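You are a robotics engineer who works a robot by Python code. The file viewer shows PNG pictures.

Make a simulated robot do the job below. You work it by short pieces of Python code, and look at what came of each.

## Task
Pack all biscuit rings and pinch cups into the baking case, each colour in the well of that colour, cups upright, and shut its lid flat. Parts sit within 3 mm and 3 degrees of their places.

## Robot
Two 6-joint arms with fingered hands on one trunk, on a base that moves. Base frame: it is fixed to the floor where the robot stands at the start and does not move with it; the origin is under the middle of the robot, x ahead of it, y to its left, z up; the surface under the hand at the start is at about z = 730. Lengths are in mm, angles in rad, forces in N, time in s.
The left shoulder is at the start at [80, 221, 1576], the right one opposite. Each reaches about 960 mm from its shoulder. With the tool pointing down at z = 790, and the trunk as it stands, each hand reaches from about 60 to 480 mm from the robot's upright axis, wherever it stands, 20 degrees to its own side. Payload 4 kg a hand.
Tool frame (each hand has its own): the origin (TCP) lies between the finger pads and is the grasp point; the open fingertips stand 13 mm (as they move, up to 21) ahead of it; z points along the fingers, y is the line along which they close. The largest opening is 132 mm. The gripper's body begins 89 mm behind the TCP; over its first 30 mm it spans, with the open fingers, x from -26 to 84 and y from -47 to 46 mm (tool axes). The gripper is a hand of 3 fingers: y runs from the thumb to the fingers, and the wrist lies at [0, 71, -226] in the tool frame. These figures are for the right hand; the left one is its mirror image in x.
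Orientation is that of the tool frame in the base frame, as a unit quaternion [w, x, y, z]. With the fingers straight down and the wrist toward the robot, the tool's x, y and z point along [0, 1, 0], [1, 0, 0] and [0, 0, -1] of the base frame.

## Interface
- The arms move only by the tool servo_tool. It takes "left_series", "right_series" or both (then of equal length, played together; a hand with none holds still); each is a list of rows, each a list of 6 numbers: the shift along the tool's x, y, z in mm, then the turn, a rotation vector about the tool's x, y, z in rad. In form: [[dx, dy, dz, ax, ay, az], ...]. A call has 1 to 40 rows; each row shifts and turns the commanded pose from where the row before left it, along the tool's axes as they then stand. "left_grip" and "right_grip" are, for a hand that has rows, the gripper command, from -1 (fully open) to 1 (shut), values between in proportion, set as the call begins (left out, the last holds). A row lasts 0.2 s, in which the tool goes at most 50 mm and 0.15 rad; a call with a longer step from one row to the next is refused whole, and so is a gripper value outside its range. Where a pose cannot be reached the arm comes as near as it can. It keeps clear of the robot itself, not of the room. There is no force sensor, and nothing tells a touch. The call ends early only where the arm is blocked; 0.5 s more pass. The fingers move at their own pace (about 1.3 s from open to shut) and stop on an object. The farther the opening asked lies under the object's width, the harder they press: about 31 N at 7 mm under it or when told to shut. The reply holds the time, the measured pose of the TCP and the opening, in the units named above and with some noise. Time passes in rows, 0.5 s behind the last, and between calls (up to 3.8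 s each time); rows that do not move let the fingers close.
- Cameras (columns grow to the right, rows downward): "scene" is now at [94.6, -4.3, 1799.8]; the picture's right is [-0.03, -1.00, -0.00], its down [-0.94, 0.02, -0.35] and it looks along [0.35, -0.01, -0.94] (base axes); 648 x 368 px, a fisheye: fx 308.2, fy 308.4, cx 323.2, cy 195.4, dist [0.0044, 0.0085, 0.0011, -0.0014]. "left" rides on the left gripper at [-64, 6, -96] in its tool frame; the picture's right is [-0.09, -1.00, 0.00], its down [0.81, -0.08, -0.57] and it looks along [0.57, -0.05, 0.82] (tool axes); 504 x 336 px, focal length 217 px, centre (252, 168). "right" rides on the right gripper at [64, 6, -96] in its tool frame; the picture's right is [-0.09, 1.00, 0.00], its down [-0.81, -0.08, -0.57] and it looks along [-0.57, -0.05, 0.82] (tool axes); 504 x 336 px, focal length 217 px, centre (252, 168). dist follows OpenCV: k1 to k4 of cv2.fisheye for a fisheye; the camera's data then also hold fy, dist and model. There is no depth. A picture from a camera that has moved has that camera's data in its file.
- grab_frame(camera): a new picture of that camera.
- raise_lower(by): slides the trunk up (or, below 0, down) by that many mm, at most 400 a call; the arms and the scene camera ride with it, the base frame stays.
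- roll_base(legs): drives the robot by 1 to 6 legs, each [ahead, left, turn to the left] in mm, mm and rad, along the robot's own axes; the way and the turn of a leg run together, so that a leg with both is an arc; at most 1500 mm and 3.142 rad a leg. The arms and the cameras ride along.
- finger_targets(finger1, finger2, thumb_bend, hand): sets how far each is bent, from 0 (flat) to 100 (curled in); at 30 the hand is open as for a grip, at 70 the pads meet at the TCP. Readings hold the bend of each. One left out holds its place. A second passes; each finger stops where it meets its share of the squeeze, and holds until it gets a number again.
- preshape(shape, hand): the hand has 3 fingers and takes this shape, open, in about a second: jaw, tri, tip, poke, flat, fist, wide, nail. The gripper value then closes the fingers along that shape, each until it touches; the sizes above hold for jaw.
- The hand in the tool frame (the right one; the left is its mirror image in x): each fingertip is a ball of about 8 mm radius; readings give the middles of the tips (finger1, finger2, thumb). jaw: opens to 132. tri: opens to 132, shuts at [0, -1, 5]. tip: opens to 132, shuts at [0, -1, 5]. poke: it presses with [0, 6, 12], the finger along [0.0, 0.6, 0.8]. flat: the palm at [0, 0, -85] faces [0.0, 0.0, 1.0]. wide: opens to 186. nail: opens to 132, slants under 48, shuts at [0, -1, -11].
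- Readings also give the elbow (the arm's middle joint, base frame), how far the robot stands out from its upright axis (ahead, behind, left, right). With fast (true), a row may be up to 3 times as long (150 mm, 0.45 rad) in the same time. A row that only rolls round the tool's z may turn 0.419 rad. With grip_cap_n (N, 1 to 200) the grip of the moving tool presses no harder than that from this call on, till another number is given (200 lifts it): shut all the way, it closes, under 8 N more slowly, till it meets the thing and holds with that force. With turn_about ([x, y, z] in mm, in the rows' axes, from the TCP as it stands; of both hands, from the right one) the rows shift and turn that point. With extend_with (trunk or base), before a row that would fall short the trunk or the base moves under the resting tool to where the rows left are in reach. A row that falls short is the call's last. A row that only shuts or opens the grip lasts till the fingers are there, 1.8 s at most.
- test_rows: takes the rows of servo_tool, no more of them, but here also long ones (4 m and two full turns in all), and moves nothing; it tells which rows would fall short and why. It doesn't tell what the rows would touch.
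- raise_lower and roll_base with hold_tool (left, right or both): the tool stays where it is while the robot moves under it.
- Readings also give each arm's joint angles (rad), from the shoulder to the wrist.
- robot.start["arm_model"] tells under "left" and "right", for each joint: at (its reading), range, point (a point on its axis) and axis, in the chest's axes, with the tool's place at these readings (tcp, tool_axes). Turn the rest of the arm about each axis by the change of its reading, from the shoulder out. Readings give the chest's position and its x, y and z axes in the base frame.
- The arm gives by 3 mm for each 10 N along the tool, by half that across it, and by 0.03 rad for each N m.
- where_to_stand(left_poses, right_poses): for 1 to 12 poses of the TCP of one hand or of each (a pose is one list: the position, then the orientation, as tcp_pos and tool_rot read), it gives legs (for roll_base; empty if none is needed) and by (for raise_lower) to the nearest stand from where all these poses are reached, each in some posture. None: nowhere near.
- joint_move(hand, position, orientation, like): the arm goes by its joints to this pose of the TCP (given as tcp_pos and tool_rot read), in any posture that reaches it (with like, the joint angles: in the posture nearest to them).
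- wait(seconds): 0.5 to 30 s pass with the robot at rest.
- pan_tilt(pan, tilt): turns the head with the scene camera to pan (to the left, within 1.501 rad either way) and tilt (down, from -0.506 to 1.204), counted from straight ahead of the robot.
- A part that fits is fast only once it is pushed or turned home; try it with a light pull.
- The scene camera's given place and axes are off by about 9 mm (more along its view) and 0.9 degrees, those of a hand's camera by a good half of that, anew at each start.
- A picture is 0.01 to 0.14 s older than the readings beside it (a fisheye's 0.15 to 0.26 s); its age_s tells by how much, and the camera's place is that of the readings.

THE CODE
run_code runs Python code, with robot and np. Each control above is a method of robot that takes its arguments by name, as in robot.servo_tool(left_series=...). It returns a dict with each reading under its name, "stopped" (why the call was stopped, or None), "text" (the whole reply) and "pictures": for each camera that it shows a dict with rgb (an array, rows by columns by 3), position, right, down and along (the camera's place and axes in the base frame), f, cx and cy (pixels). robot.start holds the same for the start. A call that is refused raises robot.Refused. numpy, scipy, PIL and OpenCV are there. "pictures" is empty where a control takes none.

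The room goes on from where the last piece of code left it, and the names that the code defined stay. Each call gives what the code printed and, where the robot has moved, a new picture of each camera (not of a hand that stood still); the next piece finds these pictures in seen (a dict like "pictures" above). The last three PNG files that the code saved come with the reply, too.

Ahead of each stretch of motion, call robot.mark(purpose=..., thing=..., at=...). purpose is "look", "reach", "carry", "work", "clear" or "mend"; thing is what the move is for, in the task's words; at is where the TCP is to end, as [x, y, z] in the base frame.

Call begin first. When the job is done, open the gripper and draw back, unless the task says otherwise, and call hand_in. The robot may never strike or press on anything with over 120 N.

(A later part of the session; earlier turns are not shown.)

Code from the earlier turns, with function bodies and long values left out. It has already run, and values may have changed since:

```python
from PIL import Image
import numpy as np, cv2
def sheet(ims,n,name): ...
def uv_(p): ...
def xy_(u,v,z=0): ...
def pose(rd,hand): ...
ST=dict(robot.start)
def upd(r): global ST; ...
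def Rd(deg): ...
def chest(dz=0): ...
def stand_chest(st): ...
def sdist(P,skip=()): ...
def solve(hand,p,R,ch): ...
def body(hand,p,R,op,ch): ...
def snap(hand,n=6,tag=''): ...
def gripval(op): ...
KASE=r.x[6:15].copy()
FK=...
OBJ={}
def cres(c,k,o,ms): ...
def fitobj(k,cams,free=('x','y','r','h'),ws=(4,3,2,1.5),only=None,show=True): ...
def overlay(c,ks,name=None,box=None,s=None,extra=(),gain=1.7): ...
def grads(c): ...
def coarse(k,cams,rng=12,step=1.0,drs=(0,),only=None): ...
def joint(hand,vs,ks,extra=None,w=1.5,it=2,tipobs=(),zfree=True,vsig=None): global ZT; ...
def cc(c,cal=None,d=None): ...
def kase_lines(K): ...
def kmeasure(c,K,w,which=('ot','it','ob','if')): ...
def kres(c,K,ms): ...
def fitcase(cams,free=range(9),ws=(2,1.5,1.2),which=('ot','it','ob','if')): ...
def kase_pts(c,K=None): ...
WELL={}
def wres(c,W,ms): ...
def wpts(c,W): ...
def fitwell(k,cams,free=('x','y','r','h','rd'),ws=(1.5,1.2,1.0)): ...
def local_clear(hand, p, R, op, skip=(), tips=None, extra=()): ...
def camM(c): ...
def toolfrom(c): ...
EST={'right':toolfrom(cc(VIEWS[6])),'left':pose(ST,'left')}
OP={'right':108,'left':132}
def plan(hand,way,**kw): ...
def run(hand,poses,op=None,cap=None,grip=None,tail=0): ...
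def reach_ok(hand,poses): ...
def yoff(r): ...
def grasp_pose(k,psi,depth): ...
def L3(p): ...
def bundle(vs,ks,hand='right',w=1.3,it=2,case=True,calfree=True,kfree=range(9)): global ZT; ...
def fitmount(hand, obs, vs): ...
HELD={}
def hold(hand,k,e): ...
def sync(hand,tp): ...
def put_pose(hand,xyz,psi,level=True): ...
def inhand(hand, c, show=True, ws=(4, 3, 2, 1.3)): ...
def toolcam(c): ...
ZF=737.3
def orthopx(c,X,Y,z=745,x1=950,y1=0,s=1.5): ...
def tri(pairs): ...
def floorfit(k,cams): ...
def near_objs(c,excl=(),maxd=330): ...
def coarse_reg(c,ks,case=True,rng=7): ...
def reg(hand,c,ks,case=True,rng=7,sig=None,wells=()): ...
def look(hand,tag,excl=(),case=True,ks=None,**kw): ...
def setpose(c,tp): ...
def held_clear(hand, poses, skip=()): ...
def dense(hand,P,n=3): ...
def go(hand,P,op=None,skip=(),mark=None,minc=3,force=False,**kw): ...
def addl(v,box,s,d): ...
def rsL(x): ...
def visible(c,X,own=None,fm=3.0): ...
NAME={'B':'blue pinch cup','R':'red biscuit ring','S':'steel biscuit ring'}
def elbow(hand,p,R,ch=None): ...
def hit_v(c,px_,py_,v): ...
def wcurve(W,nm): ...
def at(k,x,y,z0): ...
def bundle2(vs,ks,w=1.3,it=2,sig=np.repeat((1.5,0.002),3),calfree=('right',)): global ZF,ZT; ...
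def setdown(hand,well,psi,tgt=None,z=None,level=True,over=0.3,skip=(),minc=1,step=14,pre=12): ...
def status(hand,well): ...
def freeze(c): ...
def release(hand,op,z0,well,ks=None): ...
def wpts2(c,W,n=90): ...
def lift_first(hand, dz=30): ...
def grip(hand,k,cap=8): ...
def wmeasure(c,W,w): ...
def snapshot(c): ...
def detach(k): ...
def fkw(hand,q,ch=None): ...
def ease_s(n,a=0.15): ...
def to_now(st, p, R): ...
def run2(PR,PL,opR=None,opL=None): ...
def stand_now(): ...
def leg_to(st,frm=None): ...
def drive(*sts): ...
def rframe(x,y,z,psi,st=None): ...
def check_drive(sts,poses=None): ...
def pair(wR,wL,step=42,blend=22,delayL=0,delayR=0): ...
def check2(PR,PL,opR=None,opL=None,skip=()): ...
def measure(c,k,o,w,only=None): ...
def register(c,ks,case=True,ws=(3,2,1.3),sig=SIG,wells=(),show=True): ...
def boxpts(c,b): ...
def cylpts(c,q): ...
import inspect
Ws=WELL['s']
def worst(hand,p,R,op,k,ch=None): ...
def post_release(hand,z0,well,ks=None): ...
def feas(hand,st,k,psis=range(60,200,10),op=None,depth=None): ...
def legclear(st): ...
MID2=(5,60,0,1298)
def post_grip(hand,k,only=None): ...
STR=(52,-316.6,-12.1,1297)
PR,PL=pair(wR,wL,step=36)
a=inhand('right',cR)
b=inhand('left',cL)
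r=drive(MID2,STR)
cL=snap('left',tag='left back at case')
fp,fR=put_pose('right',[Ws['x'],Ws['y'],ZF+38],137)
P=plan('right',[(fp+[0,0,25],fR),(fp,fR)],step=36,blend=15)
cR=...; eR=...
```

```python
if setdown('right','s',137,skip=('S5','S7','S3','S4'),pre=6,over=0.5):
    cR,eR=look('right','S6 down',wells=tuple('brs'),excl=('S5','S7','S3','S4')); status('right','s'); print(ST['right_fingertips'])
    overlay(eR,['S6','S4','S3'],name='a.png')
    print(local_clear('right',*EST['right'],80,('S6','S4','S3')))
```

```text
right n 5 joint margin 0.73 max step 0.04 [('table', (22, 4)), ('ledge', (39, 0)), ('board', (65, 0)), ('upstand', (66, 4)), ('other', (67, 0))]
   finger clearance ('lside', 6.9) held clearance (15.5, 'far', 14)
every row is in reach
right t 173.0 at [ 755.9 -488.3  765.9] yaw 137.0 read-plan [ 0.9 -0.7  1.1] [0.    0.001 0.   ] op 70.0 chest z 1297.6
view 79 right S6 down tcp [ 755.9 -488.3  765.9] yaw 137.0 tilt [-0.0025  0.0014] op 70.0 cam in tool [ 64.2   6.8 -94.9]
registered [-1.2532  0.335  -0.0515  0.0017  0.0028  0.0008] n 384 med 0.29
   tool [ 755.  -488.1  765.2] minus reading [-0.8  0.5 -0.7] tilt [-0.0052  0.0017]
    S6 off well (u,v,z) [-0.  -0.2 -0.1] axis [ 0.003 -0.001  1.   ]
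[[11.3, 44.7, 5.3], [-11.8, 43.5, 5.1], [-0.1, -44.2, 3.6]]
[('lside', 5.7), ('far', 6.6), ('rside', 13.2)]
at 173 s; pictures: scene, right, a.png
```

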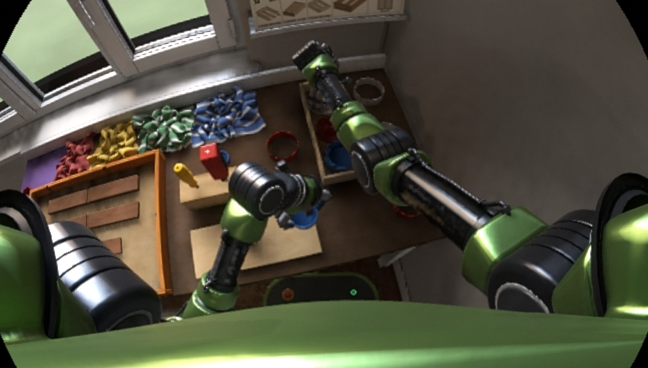

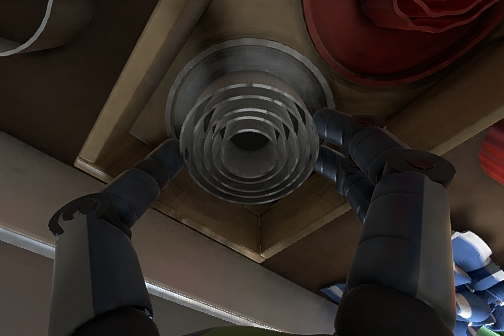

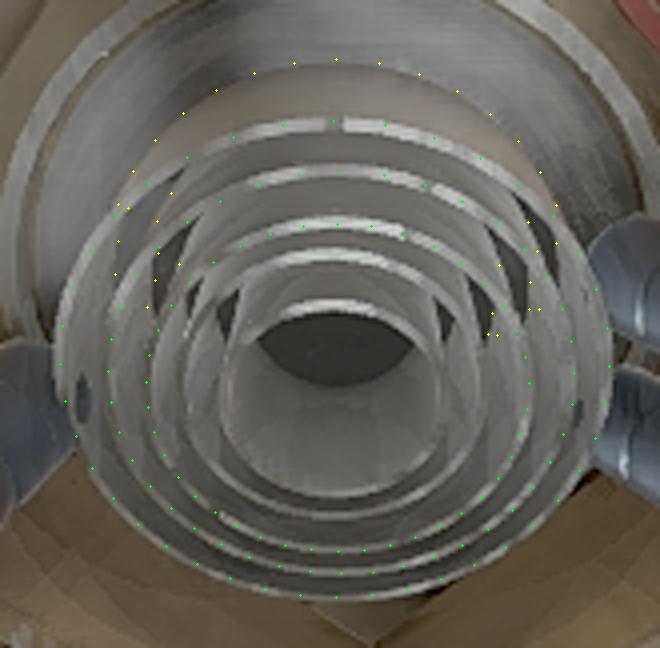

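```python
cR,eR=release('right',81,ZF,'s')
Wb=WELL['b']; ch=chest()
def gap(pr,pl,opR,opL):
    A=body('right',*pr,opR,ch); B=body('left',*pl,opL,ch); S,O=A[0],B[0]
    return round((np.linalg.norm(S[:,None,:3]-O[None,:,:3],axis=2)-S[:,None,3]-O[None,:,3]).min()),round(A[2],2),round(B[2],2)
for k in ('S2','S1'):
  for pr in (130,140,150,160):
    g=grasp_pose(k,pr,6); op=2*OBJ[k]['r']+13
    print(k,pr,local_clear('right',*g,op,(k,)),[(pl,gap((g[0]+[0,0,55],g[1]),put_pose('left',[Wb['x'],Wb['y'],775],pl),op,66)) for pl in (50,70,90,110)])
```

```text
right t 174.1 at [ 755.7 -489.8  762.8] yaw 137.0 read-plan [ 0.2 -1.9 -2.4] [-0.    -0.003  0.001] op 80.2 chest z 1297.5
view 80 right S6 released tcp [ 755.7 -489.8  762.8] yaw 137.0 tilt [-0.0025  0.0014] op 80.2 cam in tool [ 64.8   5.7 -96.6]
registered [ 0.9903  1.4314  0.5559  0.0034  0.0017 -0.0015] n 753 med 0.26
   tool [ 754.6 -488.4  763.9] minus reading [-0.7  1.7  1.1] tilt [-0.0053  0.    ]
S6 xy 608.1 -662.2 uv [ 755.3 -487.5] d 76.1 h 30.0 z0 737.2 t 1.6 n 117 med 0.24
   >> S6 off well (u,v) [0.4 0. ] tips [[12.6, 48.0, 5.4], [-12.6, 48.3, 5.0], [0.0, -49.5, 4.7]]
S2 130 [('rside', 17.5), ('B1', 39.8), ('B2', 46.5)] [(50, (42, np.float64(0.55), np.float64(0.2))), (70, (33, np.float64(0.55), np.float64(0.39))), (90, (22, np.float64(0.55), np.float64(0.56))), (110, (24, np.float64(0.55), np.float64(0.33)))]
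S2 140 [('rside', 23.8), ('rwall', 40.9), ('B1', 45.4)] [(50, (48, np.float64(0.42), np.float64(0.2))), (70, (34, np.float64(0.42), np.float64(0.39))), (90, (26, np.float64(0.42), np.float64(0.56))), (110, (32, np.float64(0.42), np.float64(0.33)))]
S2 150 [('rside', 31.6), ('rwall', 33.6), ('B1', 53.2)] [(50, (53, np.float64(0.24), np.float64(0.2))), (70, (39, np.float64(0.24), np.float64(0.39))), (90, (34, np.float64(0.24), np.float64(0.56))), (110, (42, np.float64(0.24), np.float64(0.33)))]
S2 160 [('rwall', 28.0), ('rside', 40.6), ('near', 58.7)] [(50, (57, np.float64(0.05), np.float64(0.2))), (70, (46, np.float64(0.05), np.float64(0.39))), (90, (43, np.float64(0.05), np.float64(0.56))), (110, (52, np.float64(0.05), np.float64(0.33)))]
S1 130 [('rside', 18.9), ('rwall', 43.9), ('ledge', 45.3)] [(50, (41, np.float64(0.76), np.float64(0.2))), (70, (44, np.float64(0.76), np.float64(0.39))), (90, (44, np.float64(0.76), np.float64(0.56))), (110, (41, np.float64(0.76), np.float64(0.33)))]
S1 140 [('rside', 25.5), ('rwall', 35.3), ('ledge', 47.9)] [(50, (45, np.float64(0.56), np.float64(0.2))), (70, (48, np.float64(0.56), np.float64(0.39))), (90, (47, np.float64(0.56), np.float64(0.56))), (110, (45, np.float64(0.56), np.float64(0.33)))]
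S1 150 [('rwall', 28.1), ('rside', 33.7), ('upstand', 44.2)] [(50, (51, np.float64(0.35), np.float64(0.2))), (70, (53, np.float64(0.35), np.float64(0.39))), (90, (52, np.float64(0.35), np.float64(0.56))), (110, (50, np.float64(0.35), np.float64(0.33)))]
S1 160 [('rwall', 22.5), ('upstand', 39.4), ('rside', 43.2)] [(50, (58, np.float64(0.13), np.float64(0.2))), (70, (60, np.float64(0.13), np.float64(0.39))), (90, (59, np.float64(0.13), np.float64(0.56))), (110, (56, np.float64(0.13), np.float64(0.33)))]
at 174 s; pictures: scene, right
```

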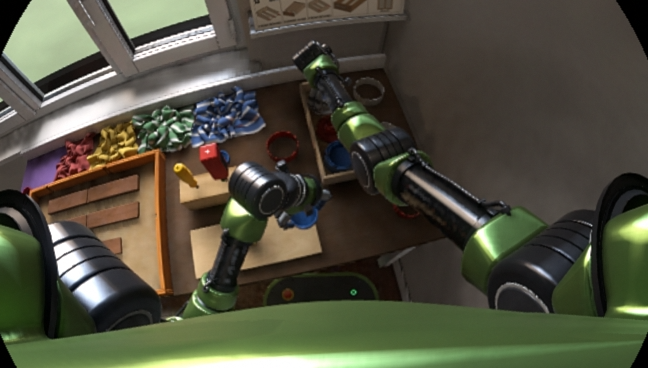

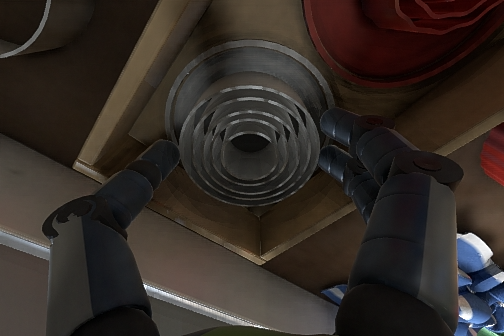

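```python
HELD['left']['b']=np.array([-0.15,0.2,21.8]); HELD['left']['ax']=np.array([-0.003,0.012,-1.]); EST['left']=(pose(ST,'left')[0]+[-1.0,0.8,-2.0],pose(ST,'left')[1]); sync('left',EST['left'])
tb=(np.array([Wb['x'],Wb['y']])*0.5+np.array([OBJ['B2']['x'],OBJ['B2']['y']])*0.5)
fpL,fRL=put_pose('left',[tb[0],tb[1],778],106); gp,gR=grasp_pose('S2',146,6); pR=EST['right'][0]
wR=[(pR+[0,0,48],Rd(137)),(xy_(680,-580,830),Rd(142)),(gp+[0,0,54],gR)]
wL=[(xy_(490,-440,838),Rd(105)),(fpL+[0,0,12],fRL),(fpL,fRL)]
PR,PL=pair(wR,wL,delayL=3,step=36); ok=check2(PR,PL,skip=('S6','S4','S3'))
```

```text
right n 13 joint margin 0.31 max step 0.13 [('table', (26, 0)), ('other', (33, 11)), ('rwall', (36, 12)), ('ledge', (41, 2)), ('upstand', (66, 0))]
   finger clearance ('lside', 5.9) held (99,)
left n 13 joint margin 0.15 max step 0.11 [('other', (33, 11)), ('table', (56, 12)), ('lid', (86, 7)), ('knob', (103, 0)), ('redtool', (110, 12))]
   finger clearance ('B2', 17.5) held (9.2, 'B2', 38)
every row is in reach
at 174 s; pictures: scene
```

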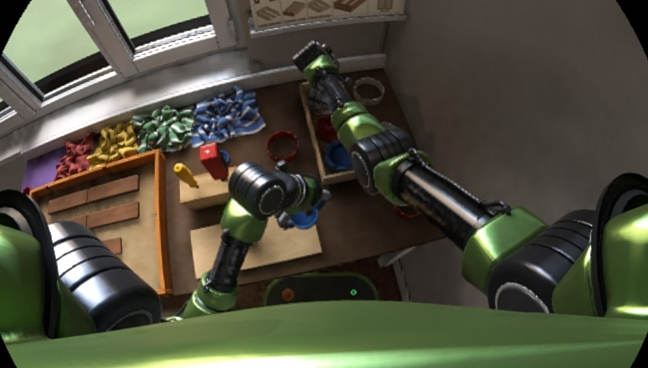

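```python
robot.mark(purpose='carry',thing=NAME['B'],at=L3(fpL-[0,0,17]))
run2(PR,PL)
cR,eR=look('right','over S2',wells=()); snapshot(cR)
cL,eL=look('left','B4 over B2',wells=tuple('brs')); snapshot(cL); status('left','b')
sheet([overlay(eR,['S2','S1']),overlay(eL,['B4','B2','B1'])],2,'a.png')
```

```text
right t 178.0 at [ 582.8 -637.4  813.9] yaw 146.1 read-plan [ 1.9 -3.   1.4] [0.004 0.001 0.001] op 80.2 chest z 1297.2
left t 178.0 at [ 539.  -486.3  802.8] yaw 106.2 read-plan [ 0.6 -0.9  3. ] [0.002 0.003 0.004] op 59.9 chest z 1297.2
view 81 right over S2 tcp [ 582.8 -637.4  813.9] yaw 146.1 tilt [-0.0014  0.0037] op 80.2 cam in tool [ 64.3   7.  -96.3]
registered [ 0.5926 -0.4458  0.679   0.0015  0.0007  0.0011] n 839 med 0.13
   tool [ 580.3 -636.4  813.5] minus reading [-2.2  1.6 -0.4] tilt [-0.0021  0.0017]
view 82 left B4 over B2 tcp [ 539.  -486.3  802.8] yaw 106.2 tilt [-0.0002  0.014 ] op 59.9 cam in tool [-65.7   5.4 -95.6]
registered [-0.2395  2.5701  3.0803  0.0041 -0.0015 -0.0046] n 701 med 0.16
   tool [ 538.3 -485.5  800.4] minus reading [-0.5  1.  -2.4] tilt [0.0053 0.0163]
    B4 off well (u,v,z) [-0.5  0.3 41.4] axis [-0.003 -0.004  1.   ]
at 178 s; pictures: scene, right, left, a.png
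```

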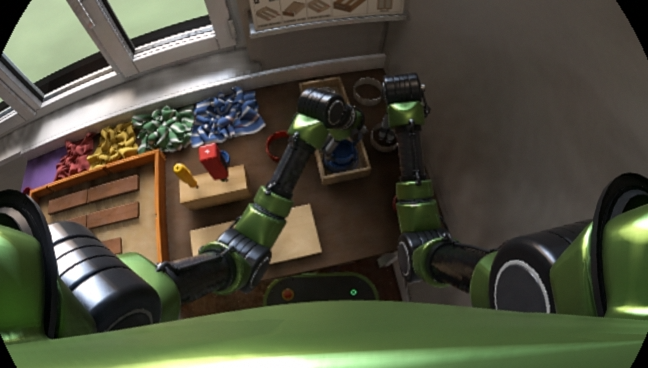

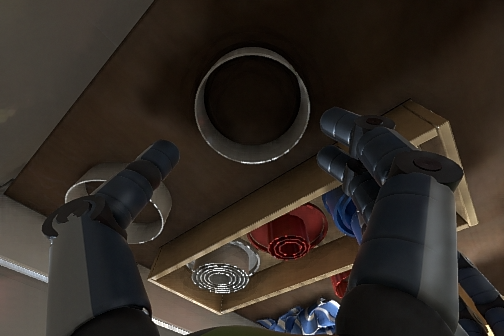

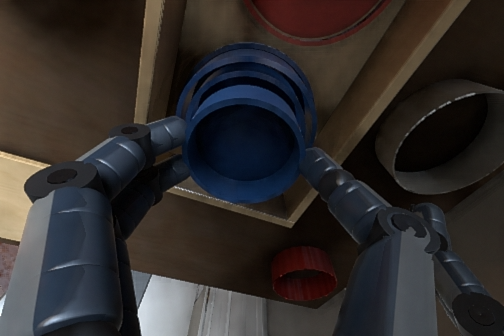

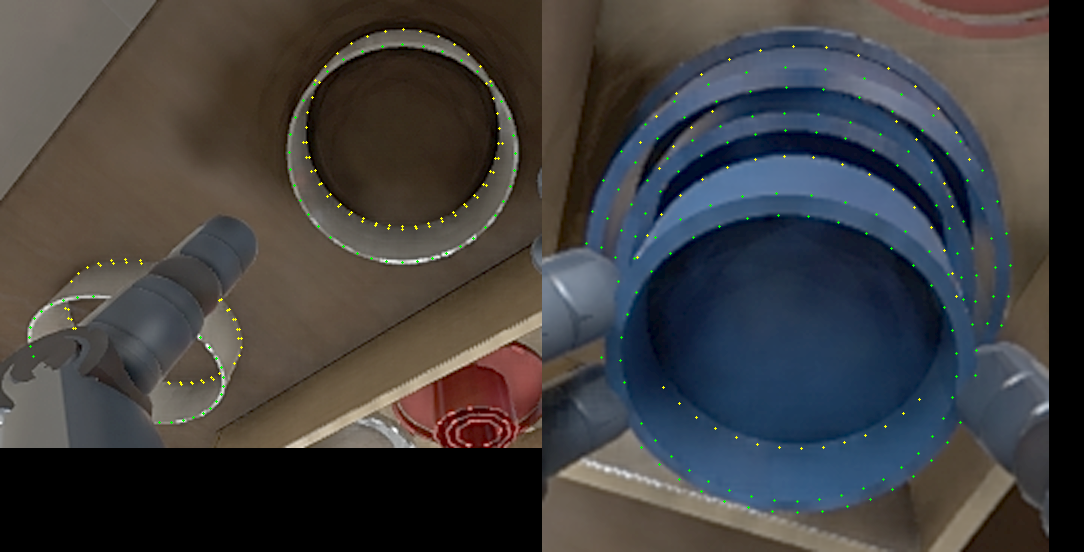

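```python
gp,gR=grasp_pose('S2',146,6)
fpL,fRL=put_pose('left',[tb[0],tb[1],781.8-21.8],106)
PR,PL=pair([(gp+[0,0,40],gR),(gp,gR)],[(fpL+[0,0,13],fRL),(fpL,fRL)],step=17,blend=3)
ok=check2(PR,PL,opR=100,skip=('S2','B1','B2'))
if ok:
    robot.mark(purpose='carry',thing=NAME['B'],at=L3(fpL))
    run2(PR,PL,opR=100)
    cR,eR=look('right','around S2',wells=()); print('right off grasp',uv_(EST['right'][0]-gp))
    cL,eL=look('left','B4 low',wells=tuple('brs')); status('left','b'); print(ST['left_fingertips'])
    sheet([overlay(eR,['S2']),overlay(eL,['B4','B2','B1'])],2,'a.png')
```

```text
right n 6 joint margin 0.31 max step 0.03 [('table', (16, 5)), ('rwall', (35, 0)), ('other', (35, 1)), ('ledge', (203, 0)), ('lid', (222, 0))]
   finger clearance ('rside', 28.3) held (99,)
left n 6 joint margin 0.39 max step 0.01 [('other', (35, 1)), ('table', (38, 5)), ('lid', (110, 5)), ('redtool', (110, 5)), ('knob', (123, 5))]
   finger clearance ('lside', 8.7) held (20.6, 'near', 17)
every row is in reach
right t 179.6 at [ 581.8 -635.9  757.2] yaw 146.1 read-plan [ 1.3 -1.3 -1.3] [ 0.    -0.006  0.001] op 99.5 chest z 1297.2
left t 179.6 at [ 539.7 -486.9  784.3] yaw 105.7 read-plan [ 1.1 -1.6  2.5] [-0.008  0.003 -0.004] op 59.9 chest z 1297.2
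view 83 right around S2 tcp [ 581.8 -635.9  757.2] yaw 146.1 tilt [0.0063 0.0003] op 99.5 cam in tool [ 62.3   7.2 -96.6]
registered [-0.2559 -0.6777 -0.1178  0.0017  0.0002  0.0002] n 574 med 0.14
   tool [ 580.3 -634.1  757.7] minus reading [-1.   2.1  0.5] tilt [ 0.0036 -0.0009]
right off grasp [ 0.2  0.8 -0.8]
view 84 left B4 low tcp [ 539.7 -486.9  784.3] yaw 105.7 tilt [-0.     0.004] op 59.9 cam in tool [-64.    5.5 -95.9]
registered [-0.0118  1.365   2.0629  0.0046 -0.0014 -0.0033] n 638 med 0.18
   tool [ 538.4 -485.9  782.5] minus reading [-1.   1.3 -1.8] tilt [0.0013 0.0094]
    B4 off well (u,v,z) [-0.4 -0.2 23.5] axis [0.001 0.003 1.   ]
[[-11.7, 39.9, 4.6], [11.5, 38.3, 5.3], [0.0, -37.8, 4.0]]
at 180 s; pictures: scene, right, left, a.png
```

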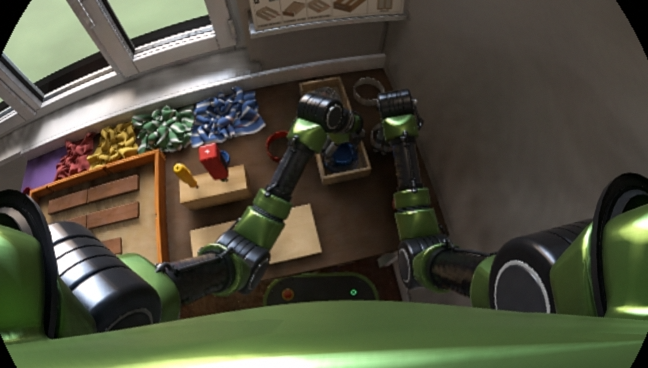

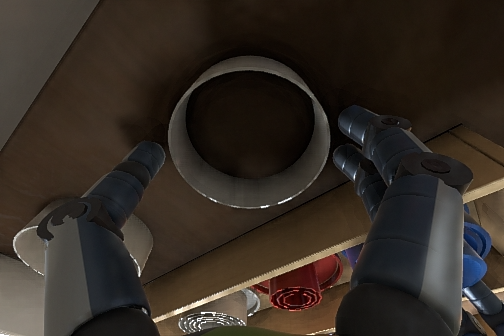

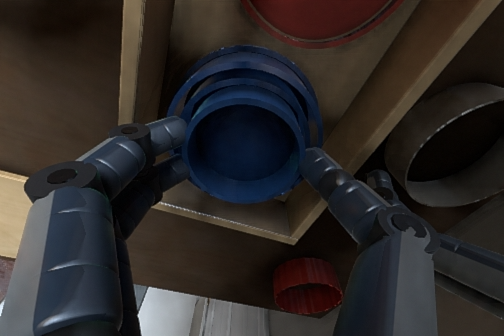

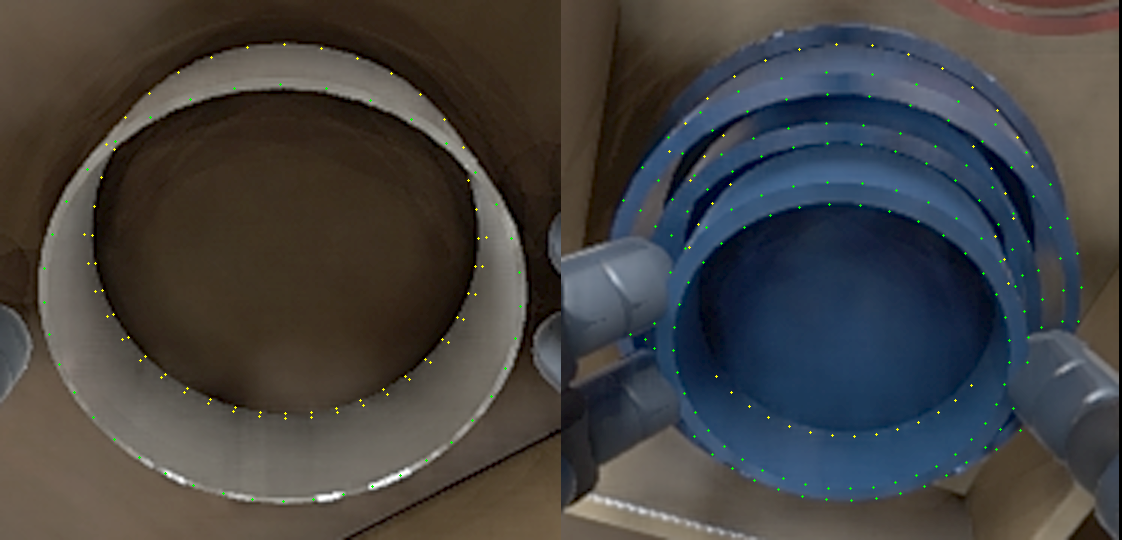

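```python
robot.mark(purpose='clear',thing=NAME['B'],at=L3(EST['left'][0]+[0,0,45]))
r=upd(robot.servo_tool(right_series=[[0.]*6],left_series=[[0.]*6],left_grip=gripval(70),right_grip=1.0,grip_cap_n=9)); OP['left']=70
print(ST['clock'],ST['left_opening'],ST['right_opening'])
cR,eR=post_grip('right','S2'); cL,eL=post_release('left',746.8,'b')
b4=dict(OBJ['B4']); fitobj('B4',[eL],free=('x','y','z0'),ws=(2,1.5,1.2),only=('to','ti'))
sheet([overlay(eR,['S2']),overlay(eL,['B4','B2','B1'])],2,'a.png')
```

```text
181.0 69.3 79.9
   tips [[12.6, 49.2, 5.4], [-11.4, 49.1, 4.1], [0.8, -48.4, 4.8]] op 79.9
view 85 right S2 gripped tcp [ 581.7 -635.9  757.2] yaw 146.1 tilt [0.0063 0.0003] op 79.9 cam in tool [ 62.2   7.2 -96.7]
S2 xy 401.3 -760.3 uv [ 580.  -634.6] d 87.1 h 29.9 z0 730.0 t 1.6 n 182 med 0.18
held S2 bottom in tool [ 0.7  0.1 27.7] axis [-0.002 -0.003 -1.   ]
view 86 left B4 released tcp [ 539.7 -486.9  784.6] yaw 105.7 tilt [-0.     0.004] op 69.3 cam in tool [-64.    5.6 -95.8]
registered [-0.1075  1.6698  2.0345  0.0061 -0.0004 -0.0029] n 677 med 0.15
   tool [ 538.4 -485.8  782.8] minus reading [-1.   1.3 -1.8] tilt [0.0034 0.0082]
B4 xy 398.6 -605.5 uv [ 538.4 -485.5] d 67.8 h 21.6 z0 746.8 t 3.4 n 233 med 0.32
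   >> B4 off well (u,v) [-0.4 -0.2] tips [[-11.4, 42.8, 5.3], [11.4, 41.9, 4.5], [0.1, -43.8, 3.9]]
B4 xy 398.3 -605.5 uv [ 538.  -485.5] d 67.8 h 21.6 z0 745.9 t 3.4 n 234 med 0.15
at 181 s; pictures: scene, right, left, a.png
```

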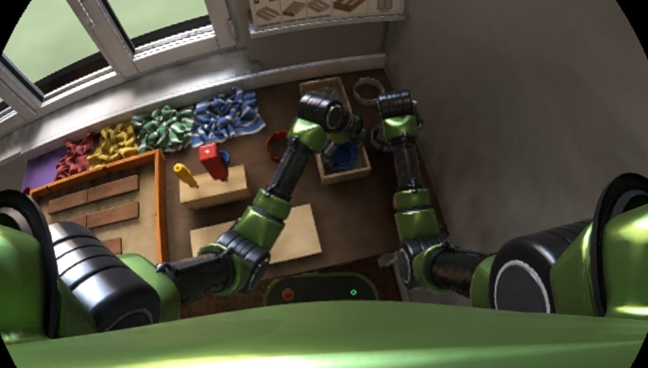

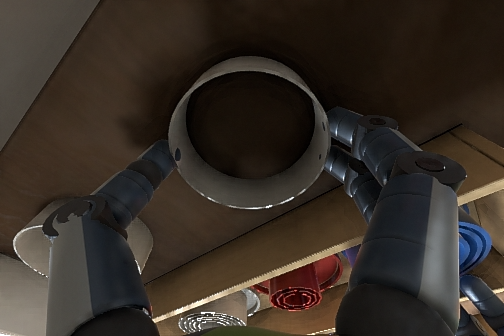

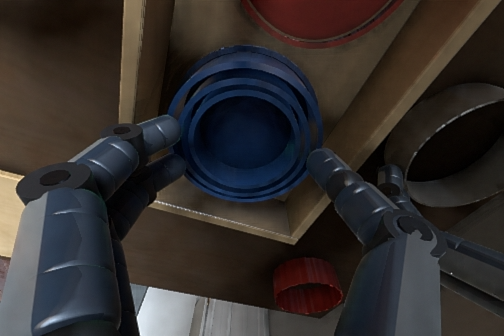

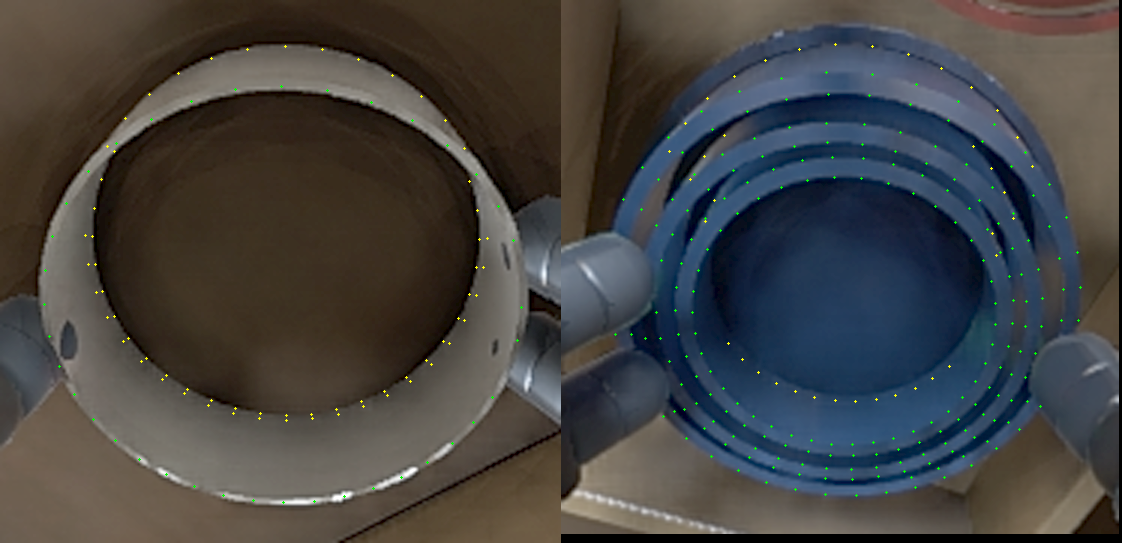

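```python
OBJ['B4'].update(r=33.6,z0=746.8,h=21.8); fitobj('B4',[eL],free=('x','y'),ws=(1.5,1.2),only=('to','ti'))
OBJ['B3'].update(r=27.1,h=17.6); OBJ['B3']['x'],OBJ['B3']['y']=xy_(621,-139.2)[:2]
def scanB3(hand,st,psis):
    ch=stand_chest(st); out=[]
    for ps in psis:
        p,R=grasp_pose('B3',ps,4); S,q,mg=body(hand,p,R,68,ch)
        if q is None or mg<0.03: continue
        m2=solve(hand,p+[0,0,70],R,ch)[1]
        d=sdist(S[:,:3]); cl={k:round((d[k]-S[:,3]).min()) for k in ('redtool','yeltool','block','cloth')}
        out.append((ps,round(float(min(mg,m2)),2),cl['redtool'],cl['yeltool'],cl['cloth']))
    return out
s0=stand_now()
for dz in (0,80,160,240):
    print('trunk+',dz,scanB3('left',(s0[0],s0[1],s0[2],s0[3]+dz),range(60,150,10)))
for st in ((5,60,0,1298),(5,-100,-5,1298),(-60,-100,-5,1298),(30,200,0,1298),(30,200,-15,1298),(-40,-300,-12,1298)):
    print(st,'L',scanB3('left',st,range(40,150,10))); print(st,'R',scanB3('right',st,range(40,190,10)))
```

```text
B4 xy 398.9 -605.4 uv [ 538.6 -485.3] d 67.2 h 21.8 z0 746.8 t 3.4 n 234 med 0.17
trunk+ 0 [(80, -0.05, 0, -21, 27), (90, 0.05, 3, -16, 36), (100, 0.15, 2, -17, 39), (110, 0.25, 0, -18, 30), (120, 0.34, -1, -17, 22), (130, 0.43, -4, -11, 14), (140, 0.51, -12, -9, 8)]
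trunk+ 80 [(60, -0.07, 1, 15, 12), (70, 0.02, 4, 11, 19), (80, 0.11, 7, 8, 27), (90, 0.21, 7, 7, 36), (100, 0.32, 6, 6, 39), (110, 0.42, 4, 5, 30), (120, 0.53, 3, 2, 22), (130, 0.63, -1, 2, 14), (140, 0.63, -9, 2, 8)]
trunk+ 160 [(60, 0.12, 32, 44, 12), (70, 0.2, 29, 38, 19), (80, 0.29, 25, 34, 27), (90, 0.39, 22, 30, 36), (100, 0.5, 20, 23, 39), (110, 0.61, 17, 17, 30), (120, 0.71, 12, 15, 22), (130, 0.82, 4, 11, 14), (140, 0.76, -3, 7, 8)]
trunk+ 240 [(90, 0.41, 39, 45, 36), (100, 0.55, 37, 36, 39), (110, 0.65, 31, 27, 30), (120, 0.72, 22, 18, 22), (130, 0.78, 14, 11, 14), (140, 0.83, 4, 7, 8)]
(5, 60, 0, 1298) L [(90, 0.35, 39, 39, 36), (100, 0.53, 37, 28, 39), (110, 0.55, 33, 20, 30), (120, 0.34, 26, 13, 22), (130, 0.12, 16, 8, 14)]
(5, 60, 0, 1298) R [(70, -0.07, -9, 2, 19), (80, 0.02, -5, -1, 27), (90, 0.11, -5, -3, 36), (100, 0.2, -10, -5, 39), (110, 0.3, -11, -7, 30), (120, 0.39, -7, -7, 22), (130, 0.48, -7, -5, 14), (140, 0.56, -15, -5, 8), (150, 0.46, -24, -3, 2), (160, 0.28, -33, 2, -1), (170, 0.09, -39, 9, -4)]
(5, -100, -5, 1298) L [(40, -0.01, 24, 22, 1), (50, 0.07, 32, 17, 6), (60, 0.16, 35, 14, 12), (70, 0.25, 38, 13, 19), (80, 0.34, 40, 7, 27), (90, 0.43, 39, 3, 36), (100, 0.52, 37, 0, 39), (110, 0.6, 33, -2, 30), (120, 0.5, 26, -3, 22), (130, 0.32, 16, -4, 14), (140, 0.13, 4, -5, 8)]
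(5, -100, -5, 1298) R [(60, -0.14, 13, 19, 12), (70, -0.09, 3, 19, 19), (80, -0.02, -4, 24, 27), (90, 0.05, -10, 18, 36), (100, 0.13, -16, 13, 39), (110, 0.22, -21, 9, 30), (120, 0.31, -25, 5, 22), (130, 0.4, -27, 4, 14), (140, 0.49, -28, 5, 8), (150, 0.57, -33, 6, 2), (160, 0.59, -35, 8, -1), (170, 0.41, -35, 13, -4), (180, 0.23, -36, 20, -4)]
(-60, -100, -5, 1298) L [(70, 0.35, 38, 32, 19), (80, 0.43, 40, 23, 27), (90, 0.52, 39, 16, 36), (100, 0.6, 37, 12, 39), (110, 0.68, 33, 8, 30), (120, 0.59, 26, 3, 22), (130, 0.4, 16, 1, 14), (140, 0.2, 4, 1, 8)]
(-60, -100, -5, 1298) R [(120, 0.46, -7, 16, 22), (130, 0.54, -10, 11, 14), (140, 0.63, -18, 7, 8), (150, 0.7, -26, 6, 2), (160, 0.61, -28, 8, -1), (170, 0.42, -29, 13, -4), (180, 0.21, -36, 20, -4)]
(30, 200, 0, 1298) L []
(30, 200, 0, 1298) R [(60, -0.04, 19, -3, 12), (70, 0.05, 13, -6, 19), (80, 0.14, 3, -6, 27), (90, 0.24, -5, -8, 36), (100, 0.34, -10, -10, 39), (110, 0.43, -11, -11, 30), (120, 0.51, -7, -11, 22), (130, 0.53, 1, -9, 14), (140, 0.36, -1, -7, 8), (150, 0.18, -10, -7, 2), (180, 0.12, -38, 6, -4)]
(30, 200, -15, 1298) L [(100, 0.3, 37, 36, 39), (110, 0.34, 33, 27, 30), (120, 0.11, 26, 18, 22), (140, 0.09, 4, 7, 8)]
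(30, 200, -15, 1298) R [(40, -0.11, 21, 29, 1), (50, -0.04, 21, 22, 6), (60, 0.03, 22, 19, 12), (70, 0.12, 13, 11, 19), (80, 0.2, 3, 6, 27), (90, 0.29, -5, 2, 36), (100, 0.39, -10, 0, 39), (110, 0.48, -11, -3, 30), (120, 0.56, -7, -4, 22), (130, 0.6, 1, -3, 14), (140, 0.43, -3, -4, 8), (150, 0.24, -11, -4, 2), (160, 0.05, -21, -2, -1), (180, 0.07, -36, 10, -4)]
(-40, -300, -12, 1298) L [(60, -0.1, 1, 3, 12), (70, -0.02, 5, 0, 19), (80, 0.08, 9, -3, 27), (90, 0.17, 9, -5, 36), (100, 0.27, 8, -7, 39), (110, 0.36, 6, -8, 30), (120, 0.45, 5, -9, 22), (130, 0.53, -1, -6, 14), (140, 0.52, -9, -6, 8)]
(-40, -300, -12, 1298) R []
at 181 s; pictures: none, as the robot has not moved
```

```python
pR=EST['right'][0]; pL=EST['left'][0]
fp,fR=put_pose('right',[Ws['x'],Ws['y'],ZF+38],137.5); LT=rframe(308,62,832,120)
wL=[(pL+[0,0,42],Rd(106)),(xy_(470,-410,835),Rd(107)),LT]
wR=[(pR+[0,0,72],Rd(145)),(xy_(700,-535,830),Rd(140)),(fp+[0,0,12],fR),(fp,fR)]
PR,PL=pair(wR,wL,delayR=2,step=38)
if check2(PR,PL,skip=('B1','B2','B4')):
    robot.mark(purpose='carry',thing=NAME['S'],at=L3(fp-[0,0,38]))
    run2(PR,PL)
    cR,eR=look('right','S2 over S6',wells=tuple('brs')); status('right','s')
    cL=snap('left',tag='left travel3')
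    overlay(eR,['S2','S6'],name='a.png')
```

```text
right n 14 joint margin 0.33 max step 0.17 [('table', (14, 0)), ('other', (32, 2)), ('rwall', (37, 0)), ('ledge', (38, 12)), ('board', (61, 12))]
   finger clearance ('lside', 19.8) held (8.0, 'S3', 41)
left n 14 joint margin 0.14 max step 0.08 [('other', (32, 2)), ('table', (44, 0)), ('knob', (75, 13)), ('lid', (77, 11)), ('block', (103, 10))]
   finger clearance ('lside', 8.0) held (99,)
every row is in reach
right t 185.0 at [ 757.1 -487.   803.5] yaw 137.6 read-plan [ 1.7 -0.3  0.6] [ 0.003 -0.002  0.002] op 80.1 chest z 1297.9
left t 185.0 at [ 374.5 -322.2  833.7] yaw 108.0 read-plan [ 1.8 -1.8  1.7] [-0.002  0.004 -0.006] op 69.3 chest z 1297.9
view 87 right S2 over S6 tcp [ 757.1 -487.   803.5] yaw 137.6 tilt [0.0058 0.0017] op 80.1 cam in tool [ 63.6   6.3 -94.9]
registered [-0.6495 -0.9136 -0.1259  0.0004 -0.0001  0.0002] n 793 med 0.20
   tool [ 756.  -486.9  802.2] minus reading [-1.   0.3 -1.3] tilt [0.0052 0.0007]
    S2 off well (u,v,z) [ 0.7  0.3 37.3] axis [-0.002 -0.002  1.   ]
view 88 left left travel3 tcp [ 374.5 -322.2  833.7] yaw 108.0 tilt [-0.0039 -0.0021] op 69.3 cam in tool [-63.    6.4 -96.9]
at 185 s; pictures: scene, right, left, a.png
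```

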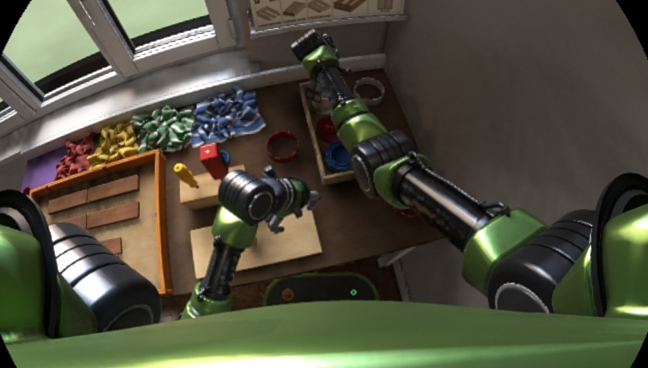

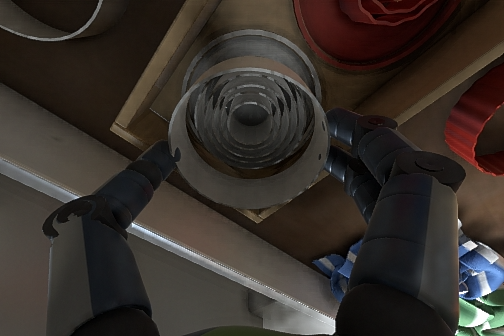

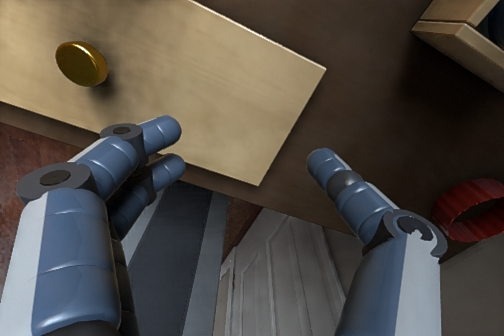

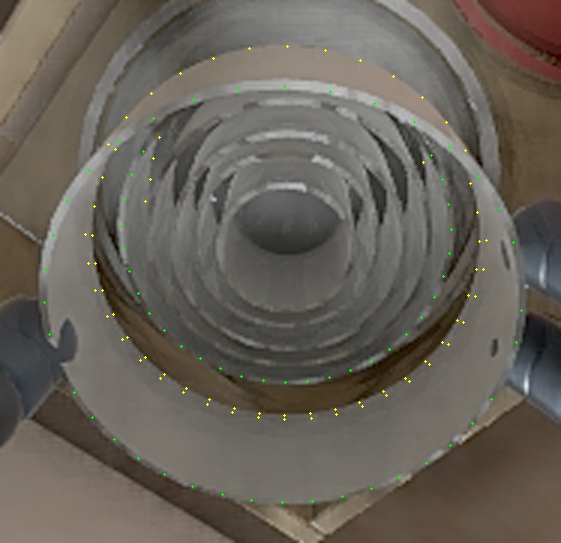

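```python
h0={k:(v.copy() if hasattr(v,'copy') else v) for k,v in HELD['right'].items()}
a=inhand('right',cR); status('right','s'); Image.fromarray(a).save('a.png')
```

```text
registered [-0.3737 -1.8068  0.2333 -0.0065 -0.0016  0.0012] n 173 med 0.15
in hand S2 bottom [ 1.   0.1 27.3] axis [-0.011 -0.003 -1.   ]
    S2 off well (u,v,z) [ 0.4 -0.  37.7] axis [0.006 0.003 1.   ]
at 185 s; pictures: a.png
```

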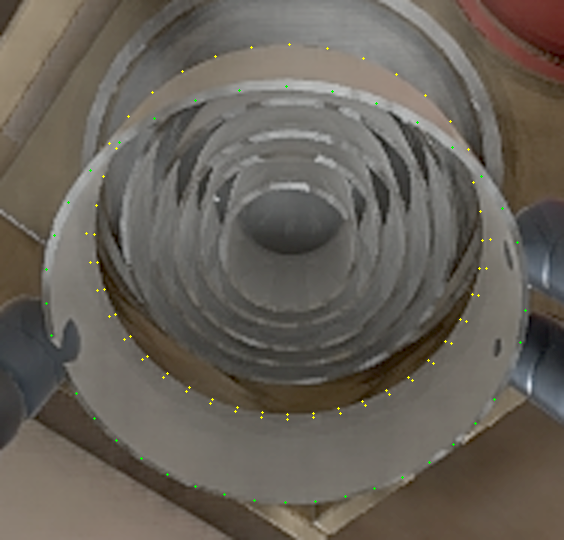

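```python
HELD['right']['ax']=np.array([-0.007,-0.003,-1.]); HELD['right']['b']=np.array([0.9,0.1,27.5])
if setdown('right','s',137.5,skip=('S5','S7','S3','S4','S6'),pre=6,over=0.4):
    cR,eR=look('right','S2 down',wells=tuple('brs'),excl=('S5','S7','S3','S4','S6')); status('right','s'); print(ST['right_fingertips'])
    overlay(eR,['S2','S6','S4'],name='a.png')
    print(local_clear('right',*EST['right'],89,('S2','S6','S4','S3')))
```

```text
right n 5 joint margin 0.73 max step 0.04 [('table', (21, 4)), ('ledge', (40, 0)), ('upstand', (64, 4)), ('board', (66, 0)), ('other', (96, 0))]
   finger clearance ('lside', 3.9) held clearance (9.6, 'far', 0)
every row is in reach
right t 186.4 at [ 755.5 -488.5  766.7] yaw 137.6 read-plan [-0.3 -1.4  2.4] [-0.     0.004  0.002] op 80.0 chest z 1297.9
view 89 right S2 down tcp [ 755.5 -488.5  766.7] yaw 137.6 tilt [0.0038 0.0011] op 80.0 cam in tool [ 63.    5.9 -93.9]
registered [-0.3988  0.1199 -0.1418  0.0021  0.0004  0.0015] n 365 med 0.30
   tool [ 755.4 -487.4  765. ] minus reading [ 0.1  1.1 -1.7] tilt [0.0016 0.0015]
    S2 off well (u,v,z) [-0.3 -0.4  0.3] axis [ 0.006 -0.     1.   ]
[[12.6, 49.2, 5.4], [-11.4, 49.1, 4.1], [0.8, -48.4, 4.8]]
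[('lside', 3.5), ('far', 3.8), ('rside', 12.2)]
at 186 s; pictures: scene, right, a.png
```

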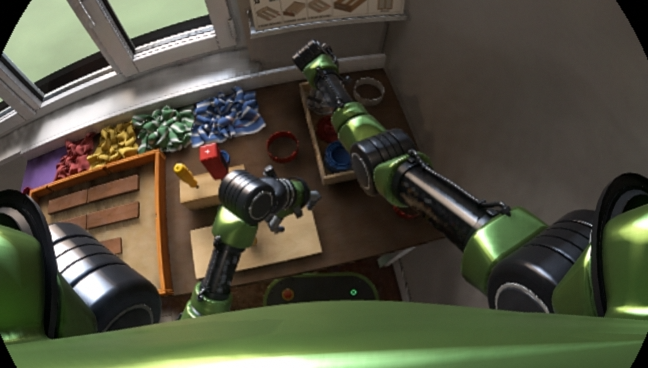

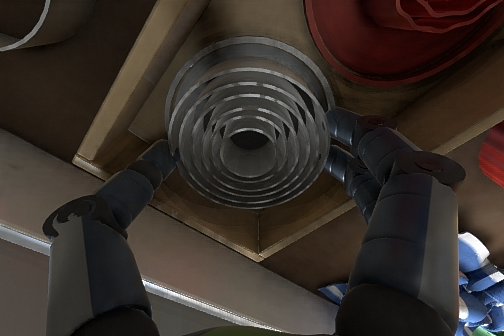

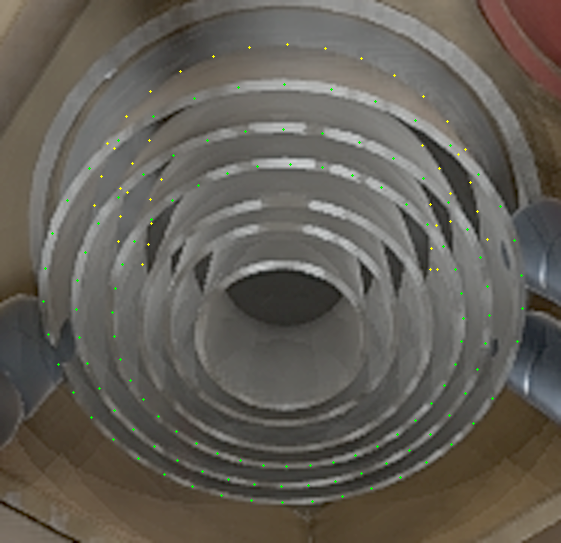

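```python
cR,eR=release('right',90,ZF,'s')
gp,gR=grasp_pose('S1',138,5); pR=EST['right'][0]
P=plan('right',[(pR+[0,0,46],Rd(137.5)),(gp+[0,0,50],gR)],step=36,blend=14)
if go('right',P,skip=('S2','S6','S4'),mark=('reach',NAME['S'],gp)):
    cR,eR=look('right','over S1',wells=()); snapshot(cR); overlay(eR,['S1'],name='a.png')
```

```text
right t 187.3 at [ 755.5 -488.4  766.7] yaw 137.6 read-plan [-0.1 -1.   1.7] [ 0.    -0.004  0.   ] op 88.2 chest z 1297.9
view 90 right S2 released tcp [ 755.5 -488.4  766.7] yaw 137.6 tilt [0.0058 0.0017] op 88.2 cam in tool [ 62.9   5.9 -94. ]
registered [ 0.0417  0.5958 -0.0704  0.0039 -0.0015 -0.0003] n 893 med 0.27
   tool [ 755.3 -487.1  765.1] minus reading [ 0.2  1.3 -1.6] tilt [ 0.0017 -0.0017]
S2 xy 607.8 -662.1 uv [ 755.1 -487.5] d 87.1 h 29.9 z0 737.2 t 1.6 n 115 med 0.26
   >> S2 off well (u,v) [0.1 0.1] tips [[12.3, 53.1, 5.5], [-12.5, 53.3, 4.8], [0.2, -53.2, 3.7]]
right n 8 joint margin 0.61 max step 0.10 [('ledge', (30, 6)), ('table', (32, 0)), ('rwall', (37, 7)), ('board', (55, 6)), ('upstand', (59, 7))]
   finger clearance ('lside', 3.7) held clearance (99,)
every row is in reach
right t 189.4 at [ 762.2 -641.4  808.9] yaw 138.2 read-plan [-0.3 -0.8 -0.5] [ 0.003 -0.003  0.004] op 88.8 chest z 1297.9
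view 91 right over S1 tcp [ 762.2 -641.4  808.9] yaw 138.2 tilt [0.0033 0.0031] op 88.8 cam in tool [ 64.    5.9 -94.7]
registered [-0. -0. -0. -0. -0.  0.] n 437 med 0.20
   tool [ 761.6 -640.9  807.9] minus reading [-0.5  0.6 -1. ] tilt [0.0048 0.0026]
at 189 s; pictures: scene, right, a.png
```

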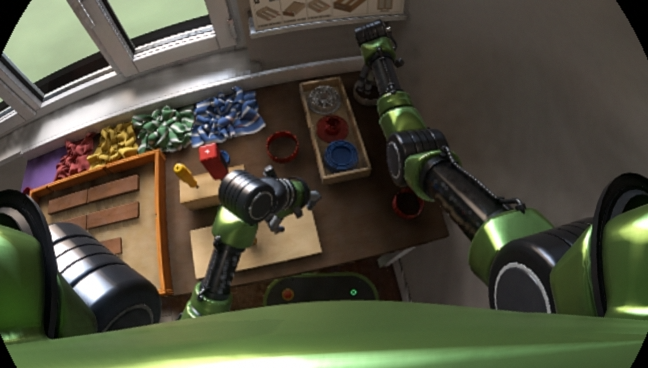

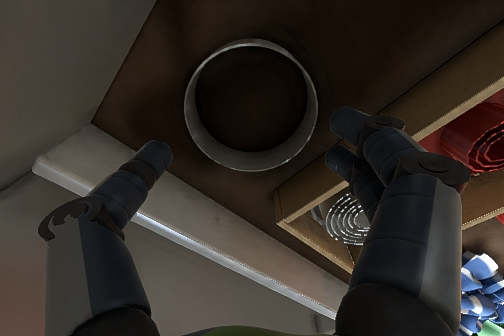

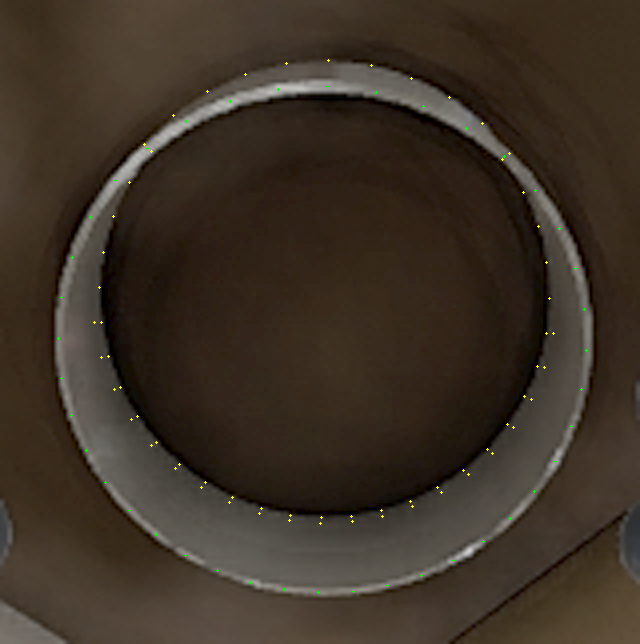

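```python
src=inspect.getsource(register).replace("d=np.array(c.get('dcal',np.zeros(6)),float)","d=np.array(c.get('dcal',np.zeros(6)),float); d=d*(np.linalg.norm(d/sig)>0.02)")
exec(src)
eR=reg('right',cR,near_objs(cR),wells=())
for dp in (3,4.5,6):
    for ps in (134,136,137.5,139,141):
        p=np.array([Ws['x'],Ws['y'],ZF+30-dp+5])-Rd(ps)[:,1]*0.1
        print(dp,ps,'held',local_clear('right',p,Rd(ps),92,('S1','S2','S6','S4','S3'),tips=[[12,54.7,5],[-12,54.7,5],[0,-54,4]])[:2],'open98',local_clear('right',p,Rd(ps),98,('S1','S2','S6','S4','S3'))[:2])
print(FK); print(WELL['s'],KASE.round(2))
```

```text
registered [-0.2421  0.1098 -0.3239  0.0001  0.0002  0.0014] n 438 med 0.11
   tool [ 761.6 -641.2  808.3] minus reading [-0.5  0.4 -0.6] tilt [0.0042 0.0035]
3 134 held [('lside', 1.9), ('far', 7.1)] open98 [('lside', 0.6), ('far', 5.7)]
3 136 held [('lside', 3.0), ('far', 5.7)] open98 [('lside', 1.8), ('far', 4.3)]
3 137.5 held [('lside', 3.8), ('far', 4.7)] open98 [('lside', 2.8), ('far', 3.3)]
3 139 held [('far', 3.8), ('lside', 4.7)] open98 [('far', 2.2), ('lside', 3.7)]
3 141 held [('far', 2.6), ('lside', 6.0)] open98 [('far', 0.9), ('lside', 5.1)]
4.5 134 held [('lside', 1.3), ('far', 6.7)] open98 [('lside', 0.3), ('far', 5.3)]
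4.5 136 held [('lside', 2.5), ('far', 5.3)] open98 [('lside', 1.5), ('far', 3.8)]
4.5 137.5 held [('lside', 3.4), ('far', 4.3)] open98 [('lside', 2.4), ('far', 2.8)]
4.5 139 held [('far', 3.3), ('lside', 4.3)] open98 [('far', 1.8), ('lside', 3.4)]
4.5 141 held [('far', 2.0), ('lside', 5.6)] open98 [('far', 0.5), ('lside', 4.7)]
6 134 held [('lside', 1.0), ('far', 6.4)] open98 [('lside', -0.1), ('far', 5.0)]
6 136 held [('lside', 2.1), ('far', 5.0)] open98 [('lside', 1.1), ('far', 3.5)]
6 137.5 held [('lside', 3.1), ('far', 4.0)] open98 [('lside', 2.1), ('far', 2.5)]
6 139 held [('far', 2.9), ('lside', 4.0)] open98 [('far', 1.4), ('lside', 3.0)]
6 141 held [('far', 1.7), ('lside', 5.3)] open98 [('far', 0.1), ('lside', 4.4)]
{'yt': [8, 28.3, 52, 61.2, 74.1], 'dj': [(25, -6), (41.5, -11.6), (58.9, -15.6), (64.3, -16.2), (69.5, -13)], 'mj': [(41, -38), (49.7, -45.1), (57.8, -50.2), (58.8, -49.8), (57, -47)]}
{'x': np.float64(607.6882735064924), 'y': np.float64(-662.1417938556693), 'z0': np.float64(737.2104142500859), 'r': np.float64(53.4199716559129), 'rd': np.float64(49.76321413925783), 'h': np.float64(6.021821659965417), 'c': 's', 't': 2.6} [ 502.7  -633.46   -0.27  172.97   67.73  776.14  730.54    7.61  737.03]
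at 189 s; pictures: none, as the robot has not moved
```

```python
gp,gR=grasp_pose('S1',138,6)
P=plan('right',[(gp+[0,0,38],gR),(gp,gR)],step=16,blend=4)
if go('right',P,op=111,skip=('S1',),mark=('reach',NAME['S'],gp)):
    cR,eR=look('right','around S1',wells=()); print('right off grasp',uv_(EST['right'][0]-gp), (EST['right'][1].T@(gp-EST['right'][0])).round(1)); overlay(eR,['S1'],name='a.png')
```

```text
right n 5 joint margin 0.62 max step 0.05 [('table', (15, 4)), ('ledge', (32, 0)), ('rwall', (36, 0)), ('upstand', (52, 1)), ('board', (58, 0))]
   finger clearance ('rside', 24.1) held clearance (99,)
every row is in reach
right t 190.8 at [ 763.9 -642.5  758.6] yaw 138.1 read-plan [ 1.1 -2.3  0.2] [-0.003  0.003  0.001] op 109.3 chest z 1297.9
view 92 right around S1 tcp [ 763.9 -642.5  758.6] yaw 138.1 tilt [-0.0033 -0.0031] op 109.3 cam in tool [ 63.7   6.4 -96.6]
registered [ 0.2154 -1.1827  0.7994 -0.0039  0.0005  0.0026] n 242 med 0.15
   tool [ 762.7 -641.2  758.5] minus reading [-0.9  1.6 -0.1] tilt [ 0.0009 -0.0005]
right off grasp [ 0.4 -0.7  0.1] [-0.3  0.7  0.1]
at 191 s; pictures: scene, right, a.png
```

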